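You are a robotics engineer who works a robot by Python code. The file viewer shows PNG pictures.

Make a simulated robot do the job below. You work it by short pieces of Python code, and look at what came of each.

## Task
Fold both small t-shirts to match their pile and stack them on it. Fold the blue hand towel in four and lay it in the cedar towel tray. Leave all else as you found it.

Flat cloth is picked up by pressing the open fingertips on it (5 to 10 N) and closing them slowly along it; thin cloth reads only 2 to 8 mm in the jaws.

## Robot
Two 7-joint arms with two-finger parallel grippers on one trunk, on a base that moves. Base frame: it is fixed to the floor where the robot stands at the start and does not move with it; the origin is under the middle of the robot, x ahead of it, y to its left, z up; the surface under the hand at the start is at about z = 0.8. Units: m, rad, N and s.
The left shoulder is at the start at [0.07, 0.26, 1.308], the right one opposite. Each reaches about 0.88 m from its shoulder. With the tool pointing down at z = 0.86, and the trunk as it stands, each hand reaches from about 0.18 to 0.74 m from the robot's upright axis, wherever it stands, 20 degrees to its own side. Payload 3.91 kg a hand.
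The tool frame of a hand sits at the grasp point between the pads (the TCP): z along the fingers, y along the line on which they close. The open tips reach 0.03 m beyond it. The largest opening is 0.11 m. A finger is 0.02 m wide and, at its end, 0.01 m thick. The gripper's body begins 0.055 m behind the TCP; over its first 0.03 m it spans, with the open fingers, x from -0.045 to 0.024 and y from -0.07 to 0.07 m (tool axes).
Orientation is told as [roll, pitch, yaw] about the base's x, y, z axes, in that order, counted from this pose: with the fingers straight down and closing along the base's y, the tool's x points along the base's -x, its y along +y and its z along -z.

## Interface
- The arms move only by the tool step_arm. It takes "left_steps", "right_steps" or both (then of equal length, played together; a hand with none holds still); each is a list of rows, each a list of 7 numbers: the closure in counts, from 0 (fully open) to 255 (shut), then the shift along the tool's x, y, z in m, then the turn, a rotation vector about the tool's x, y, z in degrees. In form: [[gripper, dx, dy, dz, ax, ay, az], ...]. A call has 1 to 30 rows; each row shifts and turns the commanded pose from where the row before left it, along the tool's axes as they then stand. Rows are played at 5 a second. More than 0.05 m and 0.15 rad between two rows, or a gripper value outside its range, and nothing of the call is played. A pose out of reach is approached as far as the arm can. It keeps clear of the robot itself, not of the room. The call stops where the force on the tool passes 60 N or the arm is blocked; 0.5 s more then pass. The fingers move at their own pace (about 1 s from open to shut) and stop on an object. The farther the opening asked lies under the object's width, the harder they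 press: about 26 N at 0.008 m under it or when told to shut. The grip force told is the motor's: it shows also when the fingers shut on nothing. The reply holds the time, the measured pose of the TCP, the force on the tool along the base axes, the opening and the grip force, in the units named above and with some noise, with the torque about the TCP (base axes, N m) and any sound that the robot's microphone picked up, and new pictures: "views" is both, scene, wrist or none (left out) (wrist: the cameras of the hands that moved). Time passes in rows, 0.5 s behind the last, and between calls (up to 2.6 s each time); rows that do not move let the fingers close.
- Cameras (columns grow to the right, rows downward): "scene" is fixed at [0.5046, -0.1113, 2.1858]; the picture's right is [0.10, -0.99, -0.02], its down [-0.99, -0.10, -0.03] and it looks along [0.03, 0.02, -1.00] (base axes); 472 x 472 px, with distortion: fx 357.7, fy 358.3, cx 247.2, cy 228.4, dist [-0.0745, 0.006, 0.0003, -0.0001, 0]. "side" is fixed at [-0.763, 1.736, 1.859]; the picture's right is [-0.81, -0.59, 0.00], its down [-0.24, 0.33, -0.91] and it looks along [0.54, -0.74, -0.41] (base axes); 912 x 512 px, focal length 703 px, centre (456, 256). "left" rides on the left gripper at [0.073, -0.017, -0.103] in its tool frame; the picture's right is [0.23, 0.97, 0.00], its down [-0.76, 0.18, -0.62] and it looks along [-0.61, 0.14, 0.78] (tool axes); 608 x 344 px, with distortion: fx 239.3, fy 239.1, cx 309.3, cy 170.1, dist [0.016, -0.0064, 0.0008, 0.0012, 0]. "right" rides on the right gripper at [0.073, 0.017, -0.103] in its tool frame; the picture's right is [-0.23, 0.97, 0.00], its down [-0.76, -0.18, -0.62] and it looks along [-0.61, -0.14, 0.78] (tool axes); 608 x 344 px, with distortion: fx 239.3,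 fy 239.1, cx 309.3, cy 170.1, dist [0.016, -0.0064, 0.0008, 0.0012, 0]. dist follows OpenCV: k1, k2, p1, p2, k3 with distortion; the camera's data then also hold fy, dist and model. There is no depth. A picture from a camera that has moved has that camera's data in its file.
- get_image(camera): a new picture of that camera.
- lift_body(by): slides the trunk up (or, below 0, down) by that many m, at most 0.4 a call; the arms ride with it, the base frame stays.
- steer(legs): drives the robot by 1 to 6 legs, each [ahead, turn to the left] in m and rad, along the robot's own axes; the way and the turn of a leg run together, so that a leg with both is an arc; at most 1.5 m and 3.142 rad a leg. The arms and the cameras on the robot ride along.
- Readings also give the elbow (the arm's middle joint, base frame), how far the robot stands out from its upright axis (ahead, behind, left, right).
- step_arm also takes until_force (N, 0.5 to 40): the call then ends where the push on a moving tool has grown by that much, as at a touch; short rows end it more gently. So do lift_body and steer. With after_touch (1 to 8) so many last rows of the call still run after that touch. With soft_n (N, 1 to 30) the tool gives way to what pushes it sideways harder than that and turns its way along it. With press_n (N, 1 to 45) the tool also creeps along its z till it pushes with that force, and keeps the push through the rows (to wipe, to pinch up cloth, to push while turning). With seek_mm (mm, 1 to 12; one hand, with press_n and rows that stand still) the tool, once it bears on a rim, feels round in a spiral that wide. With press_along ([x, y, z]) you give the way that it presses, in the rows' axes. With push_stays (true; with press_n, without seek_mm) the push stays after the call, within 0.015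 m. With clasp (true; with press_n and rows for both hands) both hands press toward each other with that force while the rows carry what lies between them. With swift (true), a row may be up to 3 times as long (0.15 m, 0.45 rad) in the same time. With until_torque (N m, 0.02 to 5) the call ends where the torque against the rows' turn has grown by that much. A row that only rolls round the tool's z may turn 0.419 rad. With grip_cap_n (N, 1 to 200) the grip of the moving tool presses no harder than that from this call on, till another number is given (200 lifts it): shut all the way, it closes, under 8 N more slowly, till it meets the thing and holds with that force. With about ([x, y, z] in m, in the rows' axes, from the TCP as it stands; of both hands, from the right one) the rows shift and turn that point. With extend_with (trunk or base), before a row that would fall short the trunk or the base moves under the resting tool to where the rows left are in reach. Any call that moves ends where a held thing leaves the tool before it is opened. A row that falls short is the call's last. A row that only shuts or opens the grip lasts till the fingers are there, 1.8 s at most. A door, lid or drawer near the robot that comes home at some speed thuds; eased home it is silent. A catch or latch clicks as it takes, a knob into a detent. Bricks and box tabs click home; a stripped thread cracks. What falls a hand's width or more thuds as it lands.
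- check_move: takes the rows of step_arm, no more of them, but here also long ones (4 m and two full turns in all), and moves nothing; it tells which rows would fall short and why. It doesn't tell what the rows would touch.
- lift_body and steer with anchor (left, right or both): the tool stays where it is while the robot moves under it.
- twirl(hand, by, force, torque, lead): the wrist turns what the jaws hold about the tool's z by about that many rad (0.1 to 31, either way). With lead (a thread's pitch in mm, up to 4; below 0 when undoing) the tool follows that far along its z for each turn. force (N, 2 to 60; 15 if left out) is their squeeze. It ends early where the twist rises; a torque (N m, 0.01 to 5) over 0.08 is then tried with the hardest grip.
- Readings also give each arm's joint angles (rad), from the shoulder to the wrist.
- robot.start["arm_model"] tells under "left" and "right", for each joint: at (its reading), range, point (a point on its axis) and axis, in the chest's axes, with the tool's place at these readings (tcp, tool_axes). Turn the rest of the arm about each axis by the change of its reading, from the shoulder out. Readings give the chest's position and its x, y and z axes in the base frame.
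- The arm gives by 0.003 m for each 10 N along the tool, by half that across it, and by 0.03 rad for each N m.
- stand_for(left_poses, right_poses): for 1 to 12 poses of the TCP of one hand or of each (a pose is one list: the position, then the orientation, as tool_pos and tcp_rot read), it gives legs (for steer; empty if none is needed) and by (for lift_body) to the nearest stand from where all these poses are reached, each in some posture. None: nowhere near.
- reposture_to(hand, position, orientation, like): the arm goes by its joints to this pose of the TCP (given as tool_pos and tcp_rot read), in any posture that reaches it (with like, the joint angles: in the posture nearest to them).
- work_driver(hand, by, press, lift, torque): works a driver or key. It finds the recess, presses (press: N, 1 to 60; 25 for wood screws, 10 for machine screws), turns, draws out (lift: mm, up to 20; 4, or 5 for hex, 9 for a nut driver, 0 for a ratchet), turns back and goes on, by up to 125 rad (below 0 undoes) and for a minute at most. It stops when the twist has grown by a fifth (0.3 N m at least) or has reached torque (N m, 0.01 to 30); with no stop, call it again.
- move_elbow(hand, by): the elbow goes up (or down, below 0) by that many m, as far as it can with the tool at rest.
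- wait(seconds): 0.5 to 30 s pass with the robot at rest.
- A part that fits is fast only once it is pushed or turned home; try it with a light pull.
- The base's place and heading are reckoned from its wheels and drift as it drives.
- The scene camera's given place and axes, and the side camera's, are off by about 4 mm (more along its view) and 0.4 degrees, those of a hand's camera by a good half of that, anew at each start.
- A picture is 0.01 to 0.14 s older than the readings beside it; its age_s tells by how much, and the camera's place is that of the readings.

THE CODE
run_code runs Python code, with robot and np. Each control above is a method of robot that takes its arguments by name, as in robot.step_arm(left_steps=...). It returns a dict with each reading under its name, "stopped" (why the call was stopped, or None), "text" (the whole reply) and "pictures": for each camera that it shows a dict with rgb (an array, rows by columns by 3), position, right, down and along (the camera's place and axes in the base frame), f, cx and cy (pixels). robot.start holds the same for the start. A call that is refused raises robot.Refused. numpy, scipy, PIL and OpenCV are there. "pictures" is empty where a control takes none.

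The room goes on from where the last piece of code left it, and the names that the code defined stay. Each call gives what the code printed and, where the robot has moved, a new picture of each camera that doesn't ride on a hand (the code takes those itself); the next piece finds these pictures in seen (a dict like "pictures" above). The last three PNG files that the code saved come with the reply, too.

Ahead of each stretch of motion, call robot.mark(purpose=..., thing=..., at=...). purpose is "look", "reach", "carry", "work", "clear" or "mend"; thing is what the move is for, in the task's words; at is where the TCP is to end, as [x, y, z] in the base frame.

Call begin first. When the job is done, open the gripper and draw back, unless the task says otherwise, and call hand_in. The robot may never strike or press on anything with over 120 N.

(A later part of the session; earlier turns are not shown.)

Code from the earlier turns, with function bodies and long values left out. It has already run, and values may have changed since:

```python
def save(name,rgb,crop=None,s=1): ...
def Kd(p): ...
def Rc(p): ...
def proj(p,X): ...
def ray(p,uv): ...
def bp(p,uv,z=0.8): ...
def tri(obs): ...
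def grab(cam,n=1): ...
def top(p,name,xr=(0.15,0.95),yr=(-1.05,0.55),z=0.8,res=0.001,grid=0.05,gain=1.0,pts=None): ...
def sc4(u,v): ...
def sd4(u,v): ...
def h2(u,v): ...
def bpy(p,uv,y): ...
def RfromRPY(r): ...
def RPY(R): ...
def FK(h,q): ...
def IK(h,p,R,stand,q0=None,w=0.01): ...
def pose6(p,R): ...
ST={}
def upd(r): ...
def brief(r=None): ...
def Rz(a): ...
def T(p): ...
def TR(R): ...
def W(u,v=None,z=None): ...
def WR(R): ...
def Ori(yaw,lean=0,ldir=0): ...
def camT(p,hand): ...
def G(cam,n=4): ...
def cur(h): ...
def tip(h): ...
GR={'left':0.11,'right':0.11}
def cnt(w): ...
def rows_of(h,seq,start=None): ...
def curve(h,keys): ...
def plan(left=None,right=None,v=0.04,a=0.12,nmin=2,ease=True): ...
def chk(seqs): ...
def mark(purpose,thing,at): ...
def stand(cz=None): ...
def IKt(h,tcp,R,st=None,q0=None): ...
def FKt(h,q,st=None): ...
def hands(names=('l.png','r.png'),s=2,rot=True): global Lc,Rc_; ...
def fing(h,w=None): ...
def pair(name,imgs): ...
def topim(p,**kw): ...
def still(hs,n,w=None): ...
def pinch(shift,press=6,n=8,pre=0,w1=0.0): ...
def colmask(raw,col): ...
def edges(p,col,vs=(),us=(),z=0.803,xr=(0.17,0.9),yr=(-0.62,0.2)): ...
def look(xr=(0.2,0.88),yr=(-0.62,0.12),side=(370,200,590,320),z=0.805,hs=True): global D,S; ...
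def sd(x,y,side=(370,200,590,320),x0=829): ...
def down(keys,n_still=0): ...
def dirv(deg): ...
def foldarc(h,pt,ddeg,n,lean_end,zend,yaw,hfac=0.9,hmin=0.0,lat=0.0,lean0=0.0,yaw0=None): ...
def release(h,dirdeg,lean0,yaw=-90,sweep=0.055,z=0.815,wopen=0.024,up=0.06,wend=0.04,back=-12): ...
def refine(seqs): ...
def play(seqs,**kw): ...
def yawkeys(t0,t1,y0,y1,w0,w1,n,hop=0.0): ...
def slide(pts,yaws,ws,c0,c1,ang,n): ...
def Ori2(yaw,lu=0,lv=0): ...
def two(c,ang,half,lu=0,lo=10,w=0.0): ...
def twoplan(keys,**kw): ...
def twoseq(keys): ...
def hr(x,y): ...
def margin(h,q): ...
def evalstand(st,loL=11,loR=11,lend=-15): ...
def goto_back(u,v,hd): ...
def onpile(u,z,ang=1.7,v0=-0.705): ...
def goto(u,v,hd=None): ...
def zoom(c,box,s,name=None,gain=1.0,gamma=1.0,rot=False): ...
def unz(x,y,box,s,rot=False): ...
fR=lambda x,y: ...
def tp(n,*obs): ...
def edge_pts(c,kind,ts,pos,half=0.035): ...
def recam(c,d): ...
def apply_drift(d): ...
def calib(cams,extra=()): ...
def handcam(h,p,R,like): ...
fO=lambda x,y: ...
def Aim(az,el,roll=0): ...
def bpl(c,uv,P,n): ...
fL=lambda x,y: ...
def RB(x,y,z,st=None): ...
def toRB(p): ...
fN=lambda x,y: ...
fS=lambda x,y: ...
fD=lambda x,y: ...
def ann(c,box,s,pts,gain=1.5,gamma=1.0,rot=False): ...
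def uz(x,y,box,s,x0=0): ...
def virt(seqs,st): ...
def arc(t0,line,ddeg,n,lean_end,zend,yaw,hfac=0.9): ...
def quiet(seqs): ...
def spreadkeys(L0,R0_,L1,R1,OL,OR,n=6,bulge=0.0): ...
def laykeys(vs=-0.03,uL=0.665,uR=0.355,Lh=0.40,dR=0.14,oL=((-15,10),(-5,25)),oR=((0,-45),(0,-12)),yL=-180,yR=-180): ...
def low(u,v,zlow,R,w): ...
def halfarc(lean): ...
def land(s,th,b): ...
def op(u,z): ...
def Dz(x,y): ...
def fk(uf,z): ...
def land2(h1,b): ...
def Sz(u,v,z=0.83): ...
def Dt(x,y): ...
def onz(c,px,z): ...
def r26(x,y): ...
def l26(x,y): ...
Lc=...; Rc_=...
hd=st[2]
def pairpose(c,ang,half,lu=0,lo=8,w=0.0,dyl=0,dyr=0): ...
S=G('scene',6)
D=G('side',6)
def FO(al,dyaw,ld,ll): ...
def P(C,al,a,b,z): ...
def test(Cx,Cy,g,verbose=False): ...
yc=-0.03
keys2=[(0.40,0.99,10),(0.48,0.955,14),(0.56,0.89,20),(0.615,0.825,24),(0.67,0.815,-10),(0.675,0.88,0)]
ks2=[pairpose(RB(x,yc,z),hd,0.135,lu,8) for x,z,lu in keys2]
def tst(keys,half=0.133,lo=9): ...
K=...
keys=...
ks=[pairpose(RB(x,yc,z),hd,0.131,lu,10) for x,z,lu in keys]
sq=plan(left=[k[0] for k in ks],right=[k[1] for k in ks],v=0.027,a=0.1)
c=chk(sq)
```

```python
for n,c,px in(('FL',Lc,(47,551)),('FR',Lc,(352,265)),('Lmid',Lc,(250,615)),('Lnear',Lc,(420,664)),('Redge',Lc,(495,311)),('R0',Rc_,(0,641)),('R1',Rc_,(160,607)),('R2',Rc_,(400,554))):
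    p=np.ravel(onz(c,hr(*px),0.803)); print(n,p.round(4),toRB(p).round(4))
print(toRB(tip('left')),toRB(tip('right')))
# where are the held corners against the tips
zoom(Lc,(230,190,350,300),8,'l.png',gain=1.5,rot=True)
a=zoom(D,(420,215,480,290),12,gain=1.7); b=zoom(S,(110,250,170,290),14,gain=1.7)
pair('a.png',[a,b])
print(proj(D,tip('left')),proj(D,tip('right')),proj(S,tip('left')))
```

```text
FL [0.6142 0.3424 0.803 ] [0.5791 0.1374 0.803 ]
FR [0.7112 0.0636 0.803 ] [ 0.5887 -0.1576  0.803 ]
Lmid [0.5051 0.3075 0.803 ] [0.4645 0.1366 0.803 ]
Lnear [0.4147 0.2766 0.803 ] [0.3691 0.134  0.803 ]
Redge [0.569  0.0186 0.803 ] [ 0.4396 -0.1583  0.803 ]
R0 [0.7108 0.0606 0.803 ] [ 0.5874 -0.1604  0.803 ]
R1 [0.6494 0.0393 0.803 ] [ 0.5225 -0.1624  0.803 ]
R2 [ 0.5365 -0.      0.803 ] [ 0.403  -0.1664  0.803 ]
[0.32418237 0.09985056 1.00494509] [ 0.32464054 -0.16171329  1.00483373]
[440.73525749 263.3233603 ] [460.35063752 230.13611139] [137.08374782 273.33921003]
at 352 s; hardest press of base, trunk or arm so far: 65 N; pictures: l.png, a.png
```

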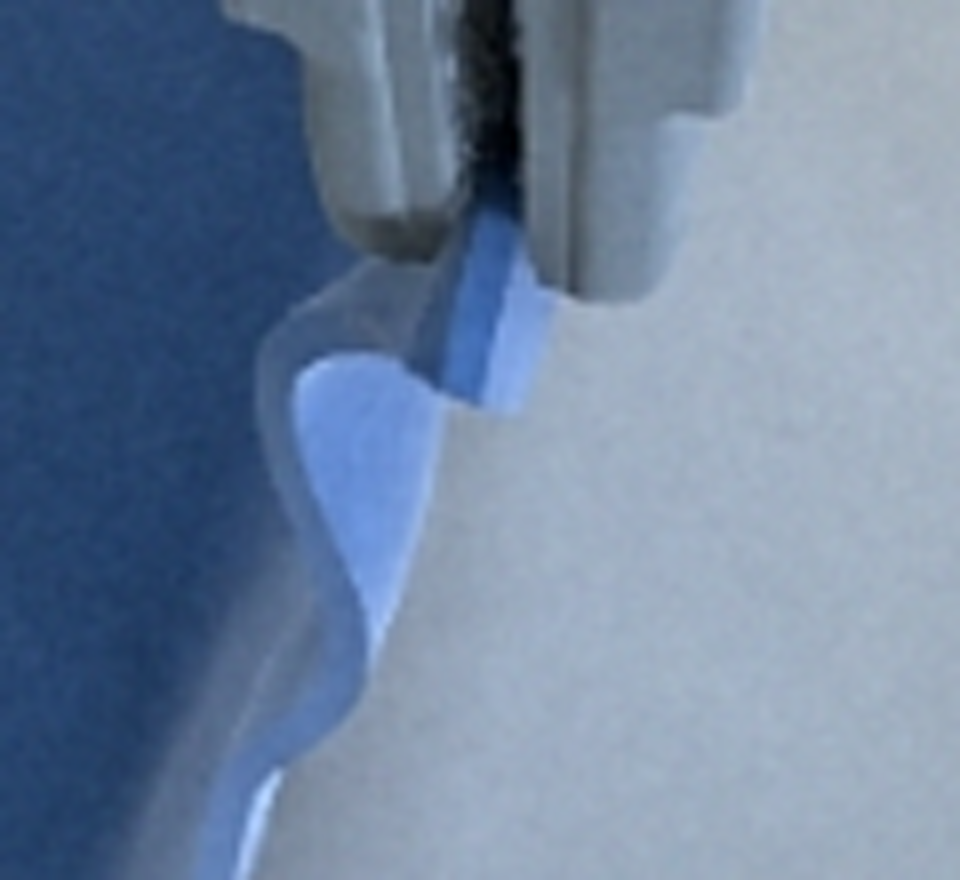

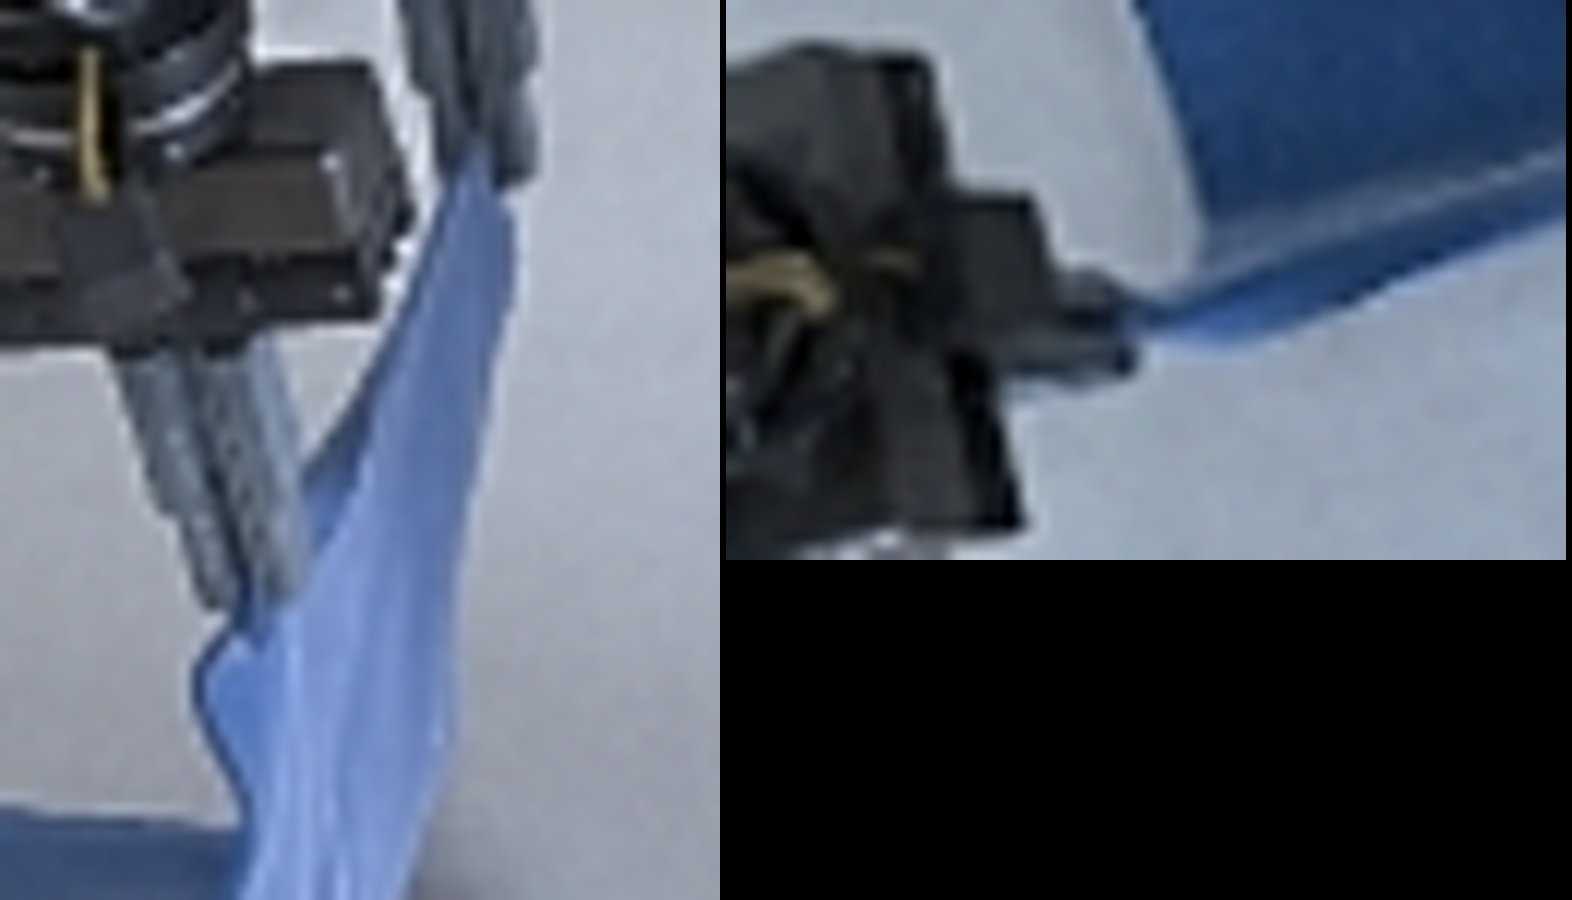

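```python
keys=[(0.385,1.003,13),(0.455,0.985,14),(0.512,0.95,16),(0.551,0.902,17),(0.567,0.857,18),(0.569,0.825,18)]
ks=[]
for i,(x,z,lu) in enumerate(keys):
    s=(x-0.325)/0.244
    ks.append(pairpose(RB(x,-0.031+0.006*s,z),hd+1.8*s,0.131,lu,10-4*s))
sq=plan(left=[k[0] for k in ks],right=[k[1] for k in ks],v=0.024,a=0.1)
c=chk(sq)
print(toRB(ks[-1][0][0]),toRB(ks[-1][1][0]))
if 'every row' in c['text']:
    mark('work','blue hand towel',RB(0.569,-0.025,0.855))
    r=play(sq); print(r['stopped'])
    look(xr=(0.2,0.88),yr=(-0.2,0.5),side=(320,240,480,350),z=0.808)
```

```text
17 rows; check: every row is in reach
[0.56488519 0.10593536 0.825     ] [ 0.57311481 -0.15593536  0.825     ]
t=356.0 stopped=None
 l T=[0.6186 0.3134 0.8547] rpy=[-17.8  -6.  -66. ] F=[-1.1 -0.2  0.3] w=0.0041 gf=26.4 q=[ 1.31 -0.15 -2.49  0.53 -0.9   0.86  0.99]
 r T=[0.7048 0.0615 0.8524] rpy=[-18.3   6.3 -67.5] F=[ 0.1  1.9 -4.7] w=0.0029 gf=26.1 q=[ 1.3  -0.08 -2.52  0.49 -0.92  0.9  -2.31]
 base T=[0.102 0.039] hd=16.0 chest z 1.344
 >left joints allow a turn about the tool's z of: [4.014, -2.094]
 >right joints allow a turn about the tool's z of: [5.411, -0.698]
 >hardest press of base, trunk or arm so far: 65 N
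 >stops so far: 2
  tip left [0.611  0.3075 0.8263] err [ 0.001  -0.0006  0.0013]
  tip right [0.6949 0.0615 0.8241] err [-0.001   0.001  -0.0009]
None
at 356 s; hardest press of base, trunk or arm so far: 65 N; pictures: scene, side, a.png, l.png, r.png
```

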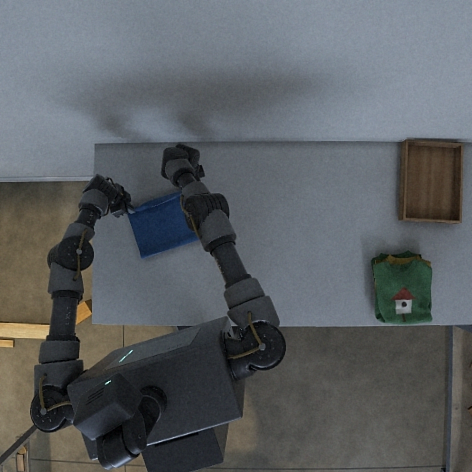

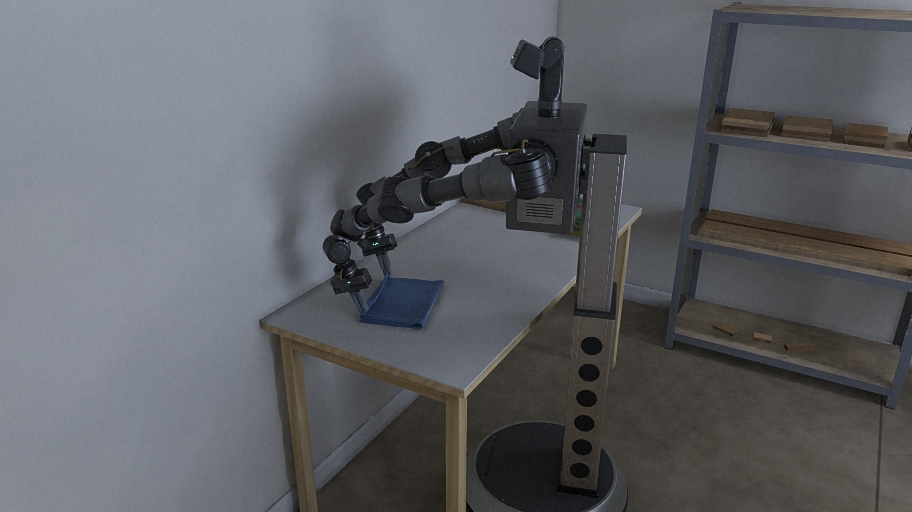

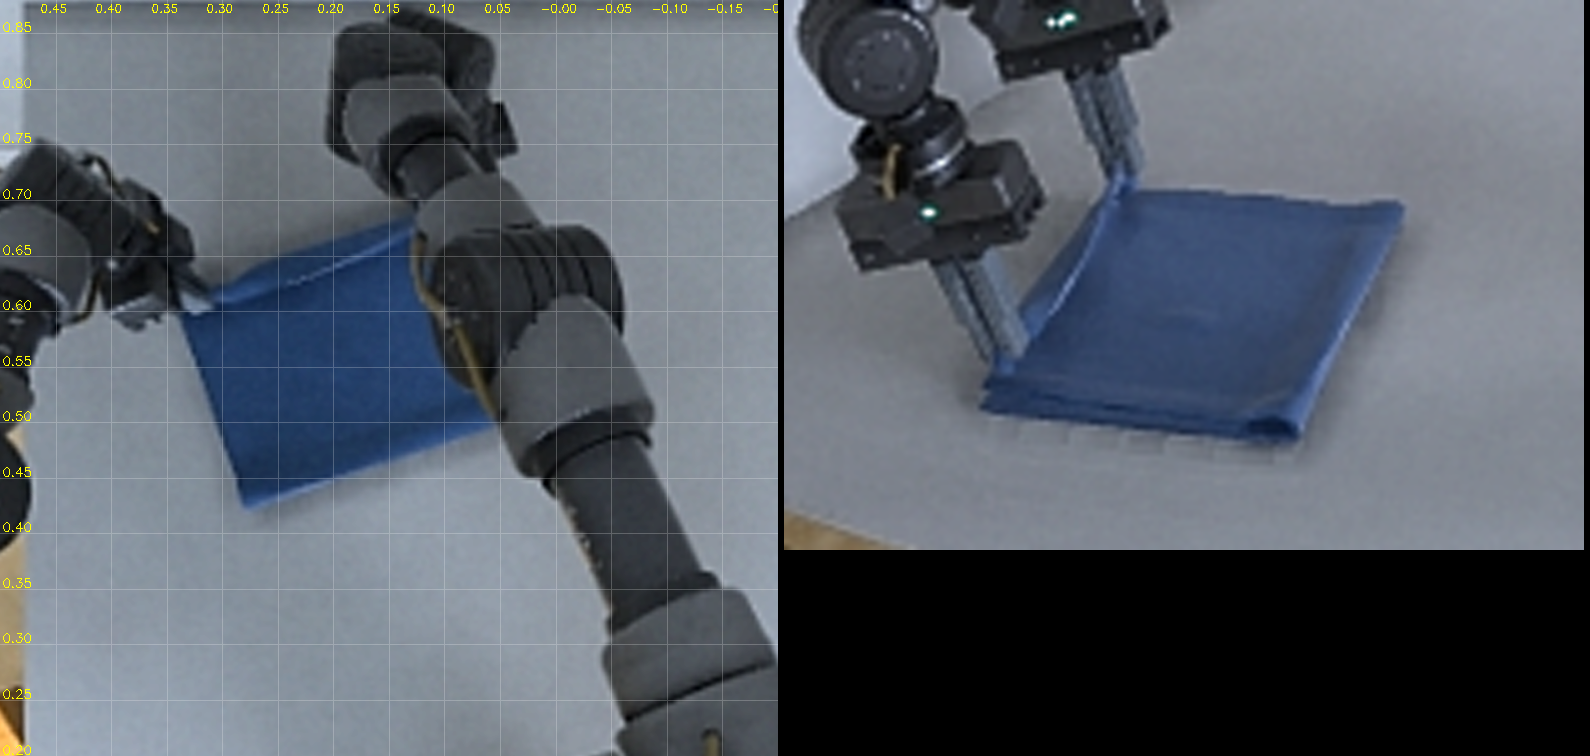

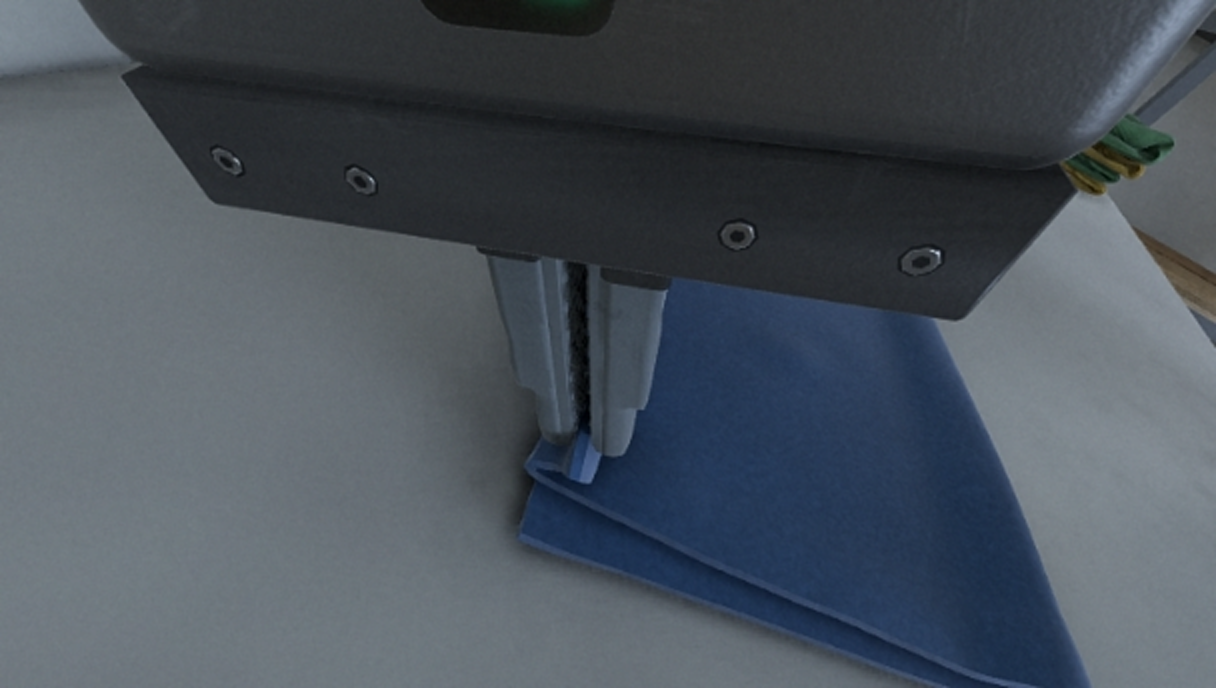

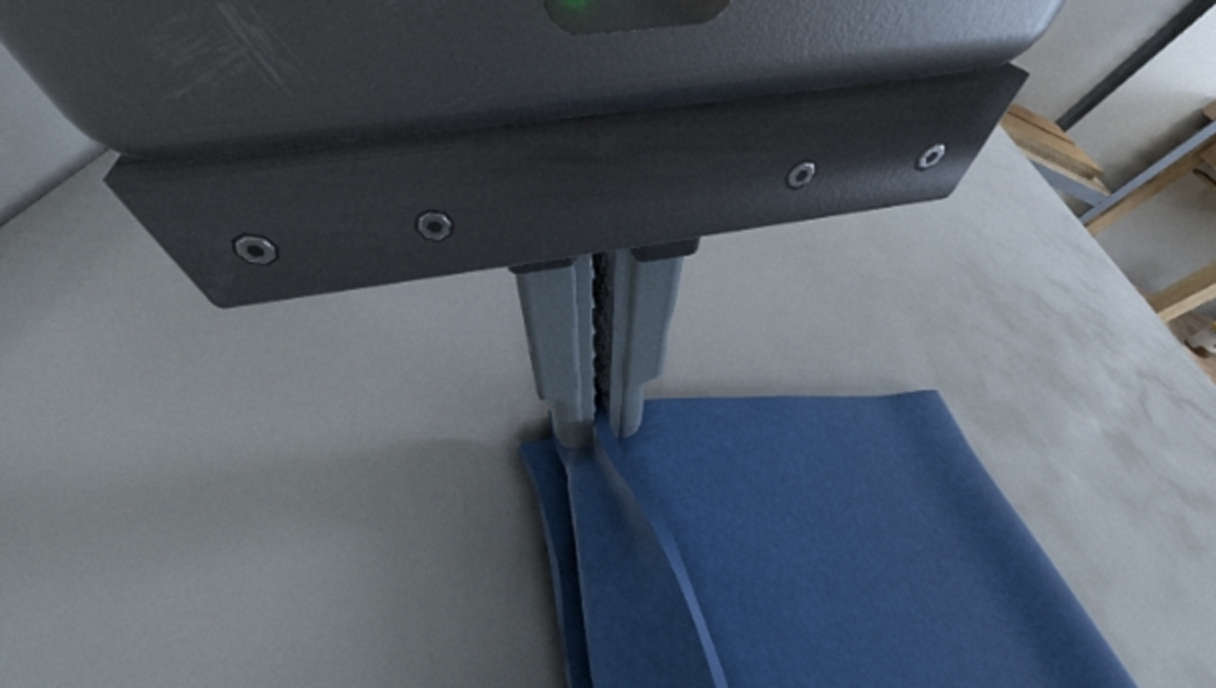

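```python
S=G('scene',8); D=G('side',8); hands()
zoom(Lc,(230,190,350,300),8,'l.png',gain=1.6,rot=True)
zoom(Rc_,(240,180,400,344),6,'r.png',gain=1.6,rot=True)
a=zoom(D,(350,268,450,335),10,gain=1.8); b=zoom(S,(115,185,205,265),10,gain=1.8)
pair('a.png',[a,b])
for n,c,px,z in(('FL',Lc,(519,540),0.801),('apexL',Lc,(526,466),0.815),('rollL',Lc,(1085,680),0.815),('rollL2',Lc,(940,330),0.815),('FR',Rc_,(520,446),0.803),('botedge',Rc_,(565,680),0.802),('apexR',Rc_,(590,680),0.812),('flapR',Rc_,(718,680),0.825),('flapR',Rc_,(718,680),0.835),('rollR',Rc_,(937,392),0.815),('rollR2',Rc_,(1130,680),0.815),('sideR',Rc_,(780,397),0.81)):
    p=np.ravel(onz(c,hr(*px),z)); print(n,p.round(4),toRB(p).round(4))
```

```text
FL [0.6079 0.3419 0.801 ] [0.5729 0.1389 0.801 ]
apexL [0.6191 0.3285 0.815 ] [0.5797 0.1227 0.815 ]
rollL [0.4257 0.2657 0.815 ] [0.3763 0.1203 0.815 ]
rollL2 [0.4817 0.0976 0.815 ] [ 0.3797 -0.0569  0.815 ]
FR [0.7134 0.0652 0.803 ] [ 0.5913 -0.1567  0.803 ]
botedge [0.6878 0.1268 0.802 ] [ 0.5852 -0.0903  0.802 ]
apexR [0.6841 0.1266 0.812 ] [ 0.5816 -0.0894  0.812 ]
flapR [0.6551 0.1234 0.825 ] [ 0.553  -0.0838  0.825 ]
flapR [0.661  0.1244 0.835 ] [ 0.5589 -0.0846  0.835 ]
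rollR [ 0.5204 -0.0102  0.815 ] [ 0.3846 -0.1713  0.815 ]
rollR2 [0.4792 0.102  0.815 ] [ 0.3787 -0.0518  0.815 ]
sideR [0.6101 0.0177 0.81  ] [ 0.4786 -0.1713  0.81  ]
at 356 s; hardest press of base, trunk or arm so far: 65 N; pictures: l.png, r.png, a.png
```

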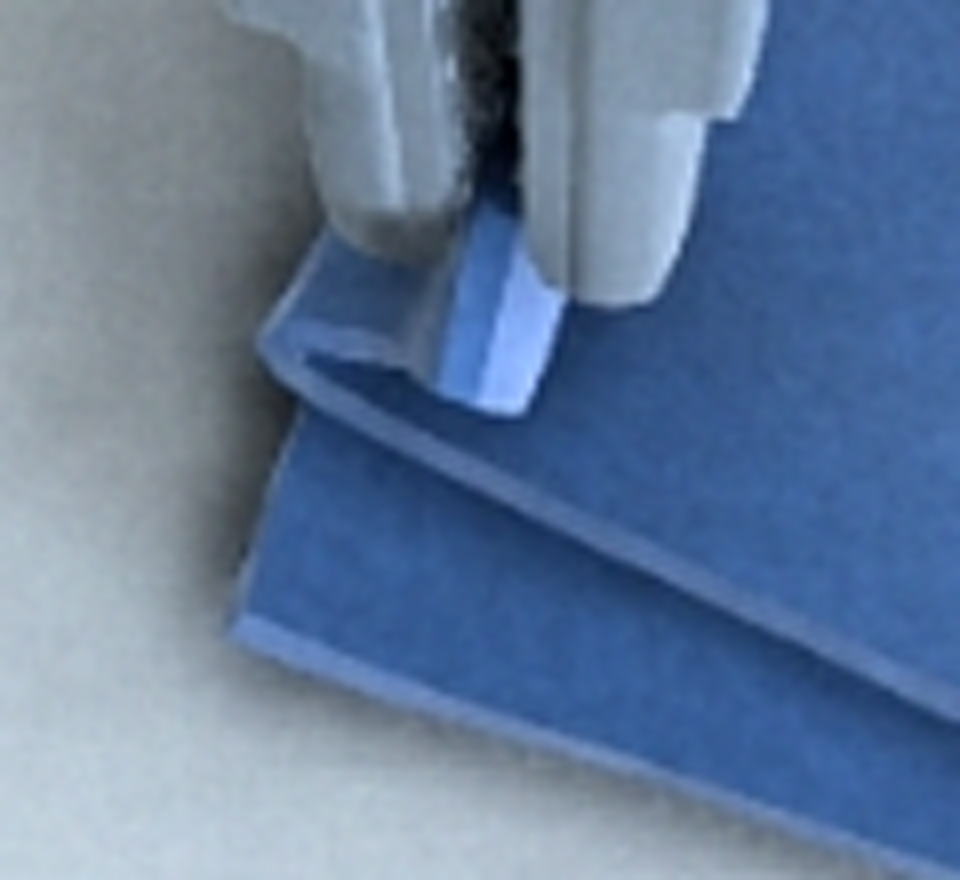

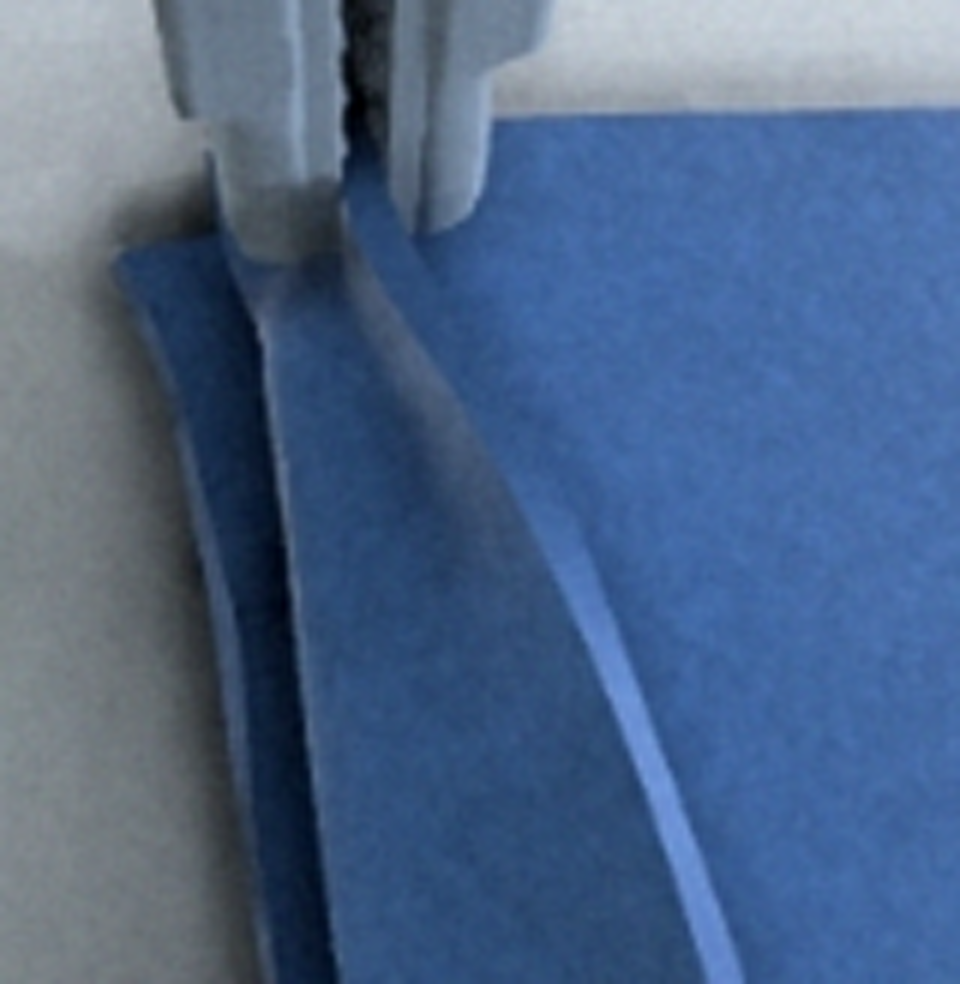

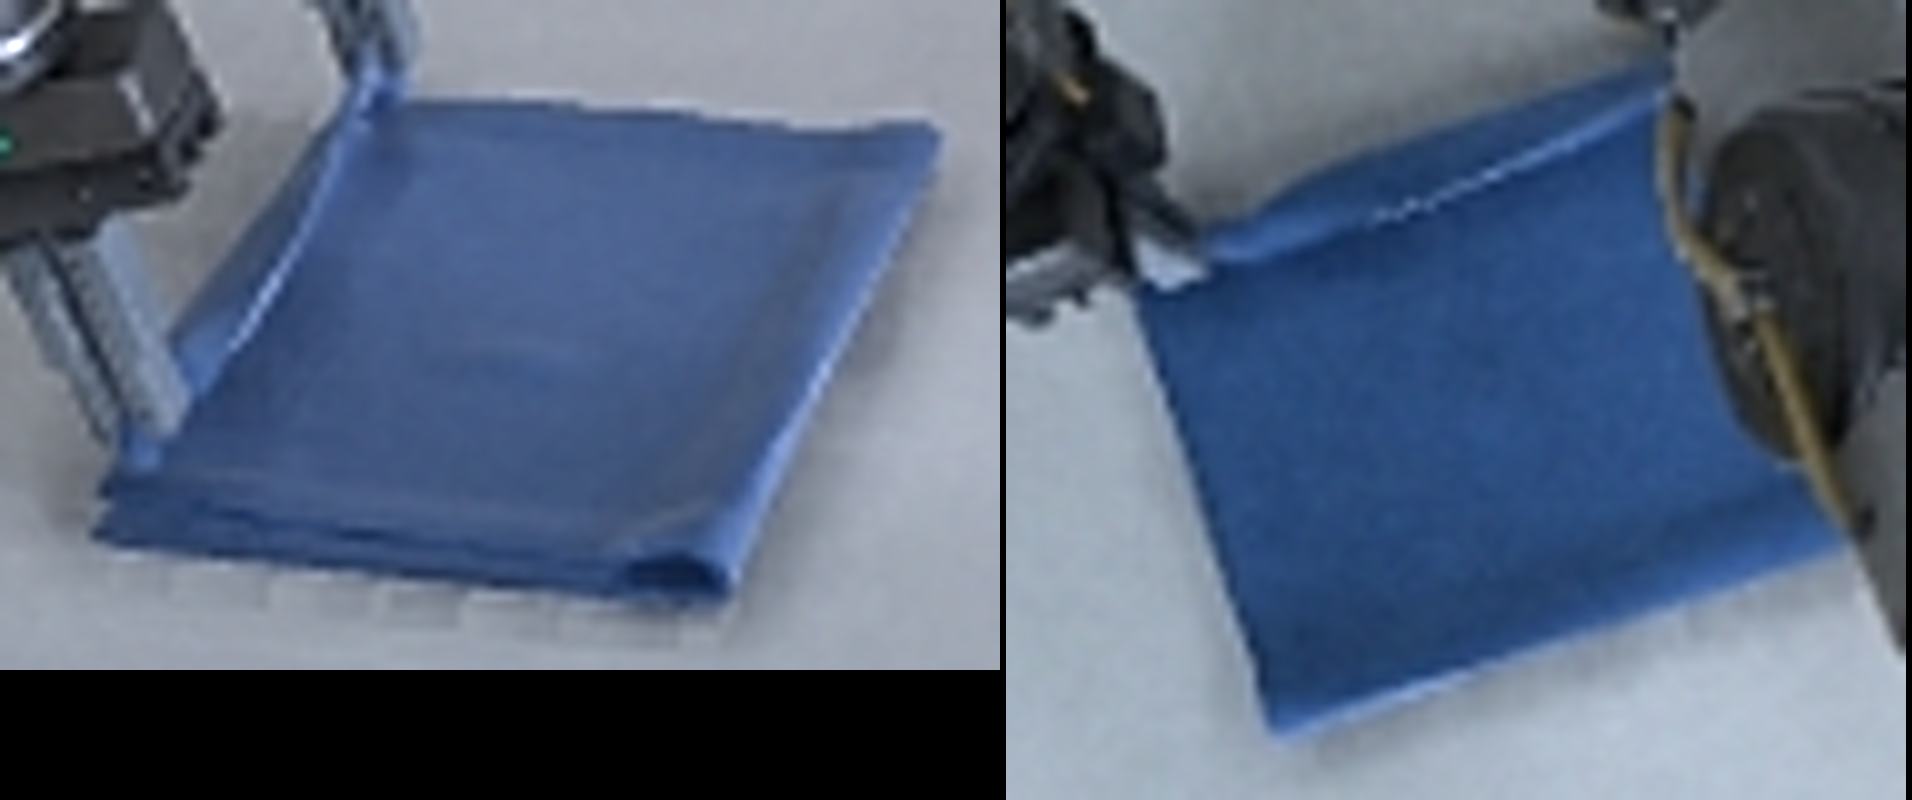

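```python
keys=[(0.545,0.875,16,0),(0.485,0.935,14,0.3),(0.42,0.985,12,0.6),(0.392,0.98,12,0.7),(0.437,0.968,13,0.8),(0.495,0.936,15,0.9),(0.533,0.892,17,1),(0.552,0.858,18,1),(0.567,0.826,18,1)]
ks=[]
for i,(x,z,lu,q) in enumerate(keys):
    s=(x-0.325)/0.244
    ks.append(pairpose(RB(x,-0.031+0.006*s+0.012*q*s**0.5,z),hd+2.3*s,0.131,lu,10-4*s))
sq=plan(left=[k[0] for k in ks],right=[k[1] for k in ks],v=0.024,a=0.1)
c=chk(sq)
print(toRB(ks[-1][0][0]),toRB(ks[-1][1][0]))
if 'every row' in c['text']:
    mark('mend','blue hand towel',RB(0.567,-0.013,0.855))
    r=play(sq); print(r['stopped'])
    S=G('scene',8); D=G('side',8); hands()
    a=zoom(D,(350,268,450,335),9,gain=1.8); b=zoom(S,(115,185,205,265),9,gain=1.8)
    pair('a.png',[a,b])
```

```text
23 rows; check: every row is in reach
[0.5617858  0.11779773 0.826     ] [ 0.5722142  -0.14399465  0.826     ]
t=361.2 stopped=None
 l T=[0.6112 0.3246 0.8543] rpy=[-17.9  -6.  -65.1] F=[-0.7 -0.1 -0.2] w=0.0040 gf=25.6 q=[ 1.29 -0.12 -2.38  0.49 -1.02  0.79  0.86]
 r T=[0.7003 0.0716 0.855 ] rpy=[-18.1   5.8 -67.1] F=[-0.2  1.8 -4.3] w=0.0029 gf=25.8 q=[ 1.28 -0.12 -2.51  0.42 -0.98  0.91 -2.36]
 base T=[0.102 0.039] hd=16.0 chest z 1.344
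 >left joints allow a turn about the tool's z of: [4.189, -2.269]
 >right joints allow a turn about the tool's z of: [5.411, -0.698]
 >hardest press of base, trunk or arm so far: 65 N
 >stops so far: 2
  tip left [0.6036 0.3186 0.8259] err [ 0.0001  0.0001 -0.0001]
  tip right [0.6906 0.0713 0.8266] err [-0.0008 -0.0004  0.0006]
None
at 361 s; hardest press of base, trunk or arm so far: 65 N; pictures: scene, side, l.png, r.png, a.png
```

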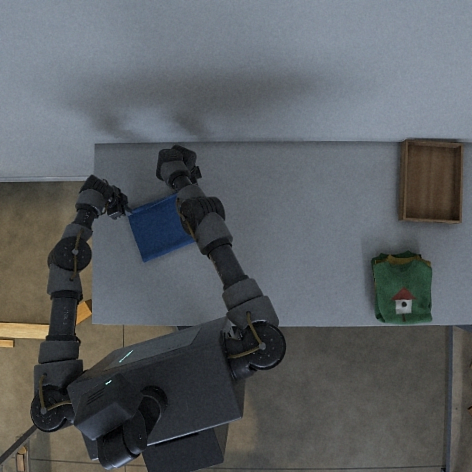

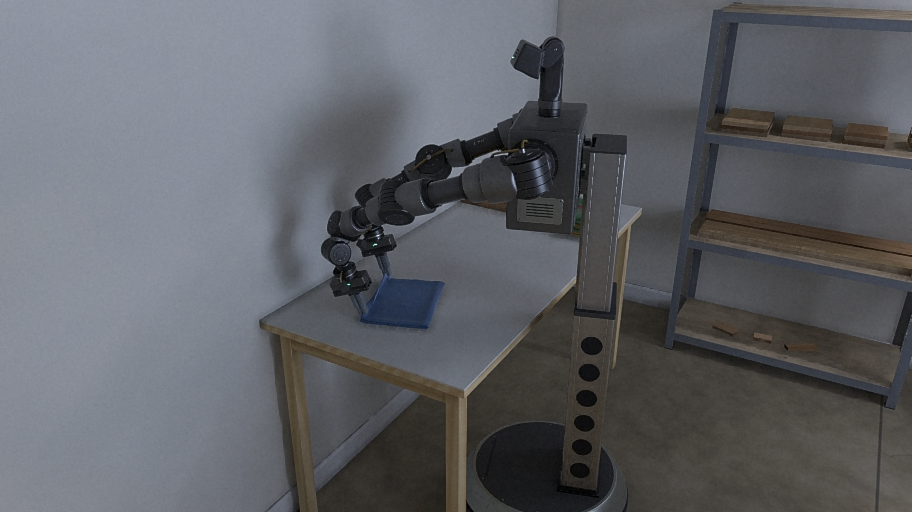

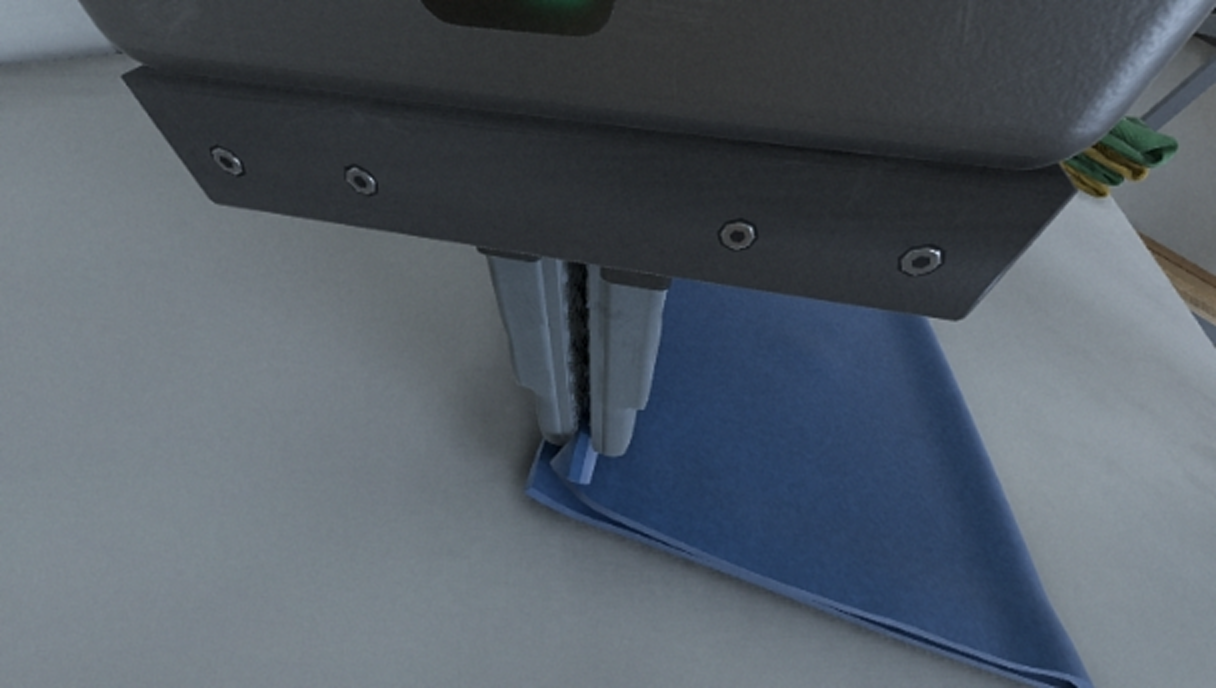

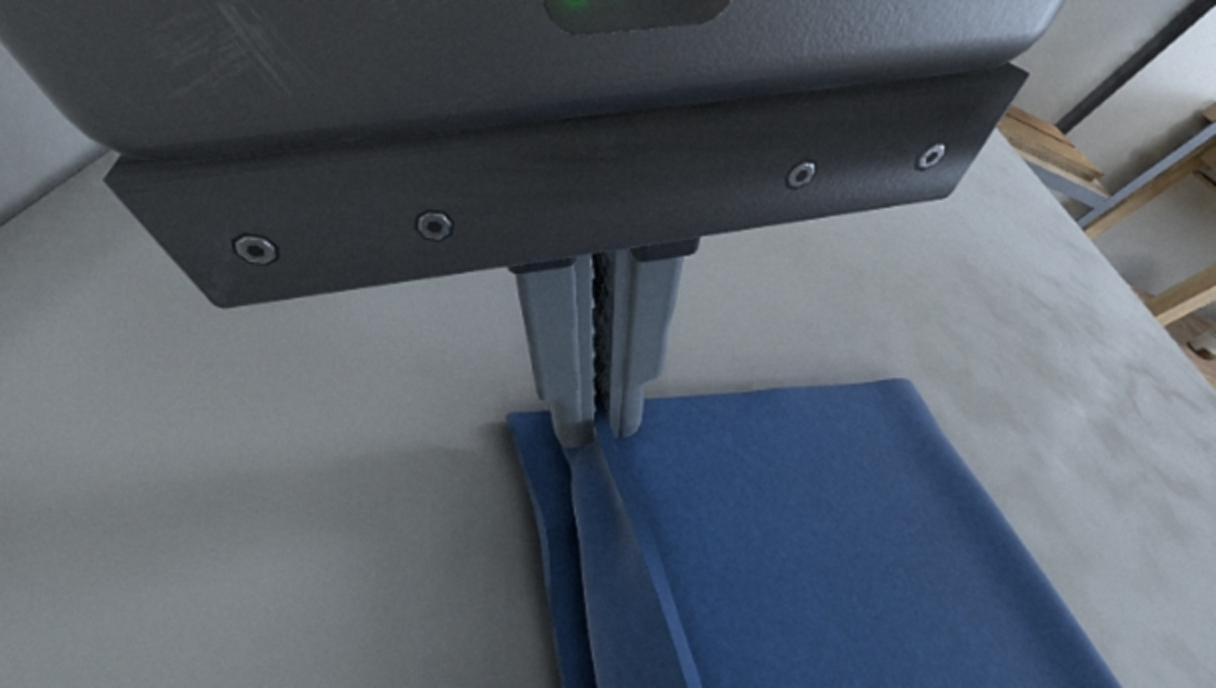

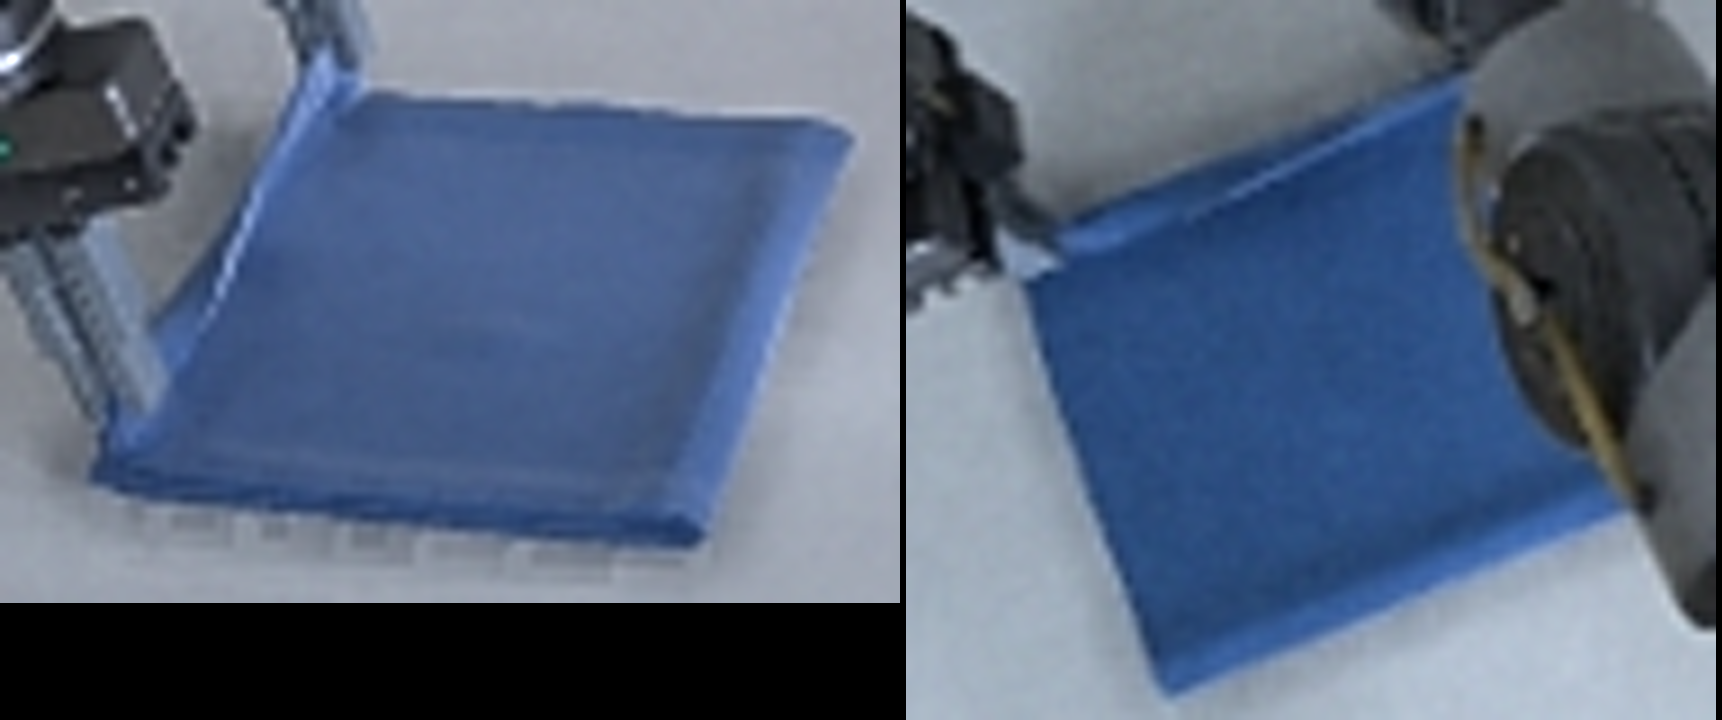

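```python
al=hd+2.3
Ck=RB(0.478,-0.012,0)
def rel2(h,lo):
    t0=tip(h); d=dirv(al); out=[]
    #       ahead   z     lean  w
    prof=[(0.007,0.823,17,0.0),(0.015,0.819,15,0.0),(0.016,0.818,13,0.014),(0.016,0.817,9,0.024),(0.020,0.815,5,0.026),(0.030,0.813,0,0.026),(0.042,0.813,-5,0.026),(0.053,0.815,-8,0.026),(0.058,0.83,-8,0.03)]
    for a,z,l,w in prof:
        p=t0+d*(a+w/2*0.6); p[2]=z
        out.append((p,FO(al,-90,l,lo*(1 if a<0.016 else 0.6)),w))
    return out
sL=rel2('left',6); sR=rel2('right',-6)
pL=P(Ck,al,-0.068,0.09,0.808); pR=P(Ck,al,0.068,-0.09,0.808)
def append_plan(base,left=None,right=None,**kw):
    """plan on from the last poses of base"""
    keep={k:ST[k] for k in ST}; g0=dict(GR)
    global cur
    c0=cur
    def fake(h):
        t,R,w=base[h][-1]; return t-0.03*R[:,2],R
    try:
        cur=fake
        for h in base: GR[h]=base[h][-1][2]
        s=plan(left=left,right=right,**kw)
    finally:
        cur=c0; GR.update(g0)
    return {h:list(base[h])+list(s[h]) for h in base}
sq=append_plan({'left':sL,'right':sR},left=[(sL[-1][0]+[-0.02,-0.01,0.04],FO(al,-84,-5,4),0.04),(pL+[0,0,0.075],FO(al,-55,0,3),0.06)],
   right=[(sR[-1][0]+[-0.01,0.0,0.04],FO(al,-105,-5,-4),0.04),(pR+[0,0,0.075],FO(al,-145,0,-3),0.06)],v=0.035,a=0.13)
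c=chk(sq)
for a,b in zip(sq['left'],sq['right']): print(toRB(a[0]).round(3),toRB(b[0]).round(3),round(a[2],3))
```

```text
19 rows; check: every row is in reach
[0.569 0.118 0.823] [ 0.578 -0.144  0.823] 0.0
[0.577 0.118 0.819] [ 0.586 -0.143  0.819] 0.0
[0.582 0.119 0.818] [ 0.592 -0.143  0.818] 0.014
[0.585 0.119 0.817] [ 0.595 -0.143  0.817] 0.024
[0.59  0.119 0.815] [ 0.599 -0.143  0.815] 0.026
[0.6   0.119 0.813] [ 0.609 -0.143  0.813] 0.026
[0.612 0.12  0.813] [ 0.621 -0.142  0.813] 0.026
[0.623 0.12  0.815] [ 0.632 -0.142  0.815] 0.026
[0.629 0.121 0.83 ] [ 0.638 -0.141  0.83 ] 0.03
[0.626 0.12  0.841] [ 0.637 -0.141  0.841] 0.032
[0.617 0.119 0.862] [ 0.633 -0.14   0.862] 0.037
[0.603 0.116 0.871] [ 0.627 -0.138  0.871] 0.041
[0.586 0.113 0.875] [ 0.62  -0.135  0.875] 0.044
[0.562 0.108 0.878] [ 0.61  -0.131  0.878] 0.047
[0.533 0.102 0.88 ] [ 0.599 -0.125  0.88 ] 0.05
[0.499 0.095 0.882] [ 0.586 -0.118  0.882] 0.053
[0.46  0.087 0.883] [ 0.57  -0.11   0.883] 0.056
[0.425 0.079 0.883] [ 0.557 -0.103  0.883] 0.059
[0.406 0.075 0.883] [ 0.55  -0.099  0.883] 0.06
at 361 s; hardest press of base, trunk or arm so far: 65 N; pictures: scene, side
```

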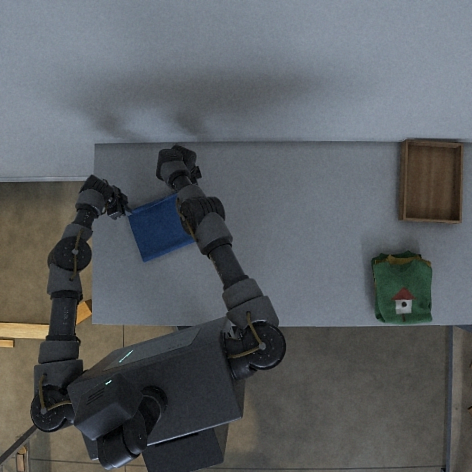

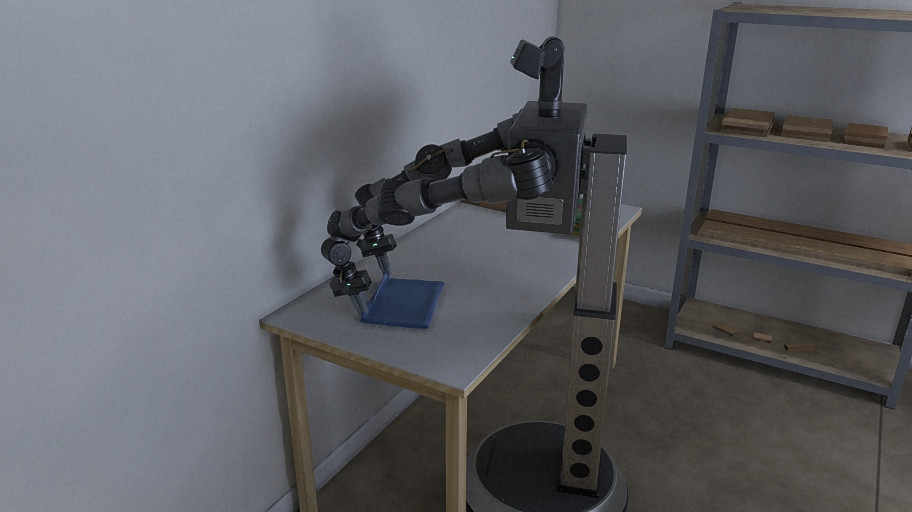

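```python
pL=P(Ck,al,-0.05,0.10,0.808); pR=P(Ck,al,0.05,-0.10,0.808)
sq=append_plan({'left':sL,'right':sR},left=[(sL[-1][0]+[-0.02,-0.01,0.04],FO(al,-84,-5,4),0.04),(pL+[0,0,0.075],FO(al,-55,0,3),0.05)],
   right=[(sR[-1][0]+[-0.01,0.0,0.04],FO(al,-105,-5,-4),0.04),(pR+[0,0,0.075],FO(al,-140,0,-3),0.05)],v=0.035,a=0.13)
c=chk(sq)
if 'every row' in c['text']:
    mark('clear','blue hand towel',RB(0.478,-0.012,0.913))
    r=play(sq); print(r['stopped'])
    S=G('scene',8); D=G('side',8); hands()
    a=zoom(D,(350,268,450,335),9,gain=1.8); b=zoom(S,(115,175,225,275),8,gain=1.8)
    pair('a.png',[a,b])
```

```text
18 rows; check: every row is in reach
t=365.5 stopped=None
 l T=[0.481  0.2475 0.9134] rpy=[ -1.8  -2.2 -31. ] F=[-0.4  0.   0. ] w=0.0511 gf=0.0 q=[ 1.34  0.23 -1.86  1.8  -1.23 -0.3   2.19]
 r T=[0.6442 0.0899 0.9127] rpy=[  -2.3    1.9 -115.7] F=[ 0.2  2.4 -6.5] w=0.0509 gf=0.1 q=[ 1.3   0.26 -1.71  1.38 -1.27 -0.19 -1.22]
 base T=[0.102 0.039] hd=16.0 chest z 1.345
 >left joints allow a turn about the tool's z of: [5.411, -0.873]
 >right joints allow a turn about the tool's z of: [4.189, -2.094]
 >hardest press of base, trunk or arm so far: 65 N
 >stops so far: 2
  tip left [0.4814 0.2461 0.8834] err [-0.0001 -0.001   0.0004]
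  tip right [0.6436 0.0914 0.8827] err [ 0.0008 -0.0009 -0.0003]
None
at 366 s; hardest press of base, trunk or arm so far: 65 N; pictures: scene, side, l.png, r.png, a.png
```

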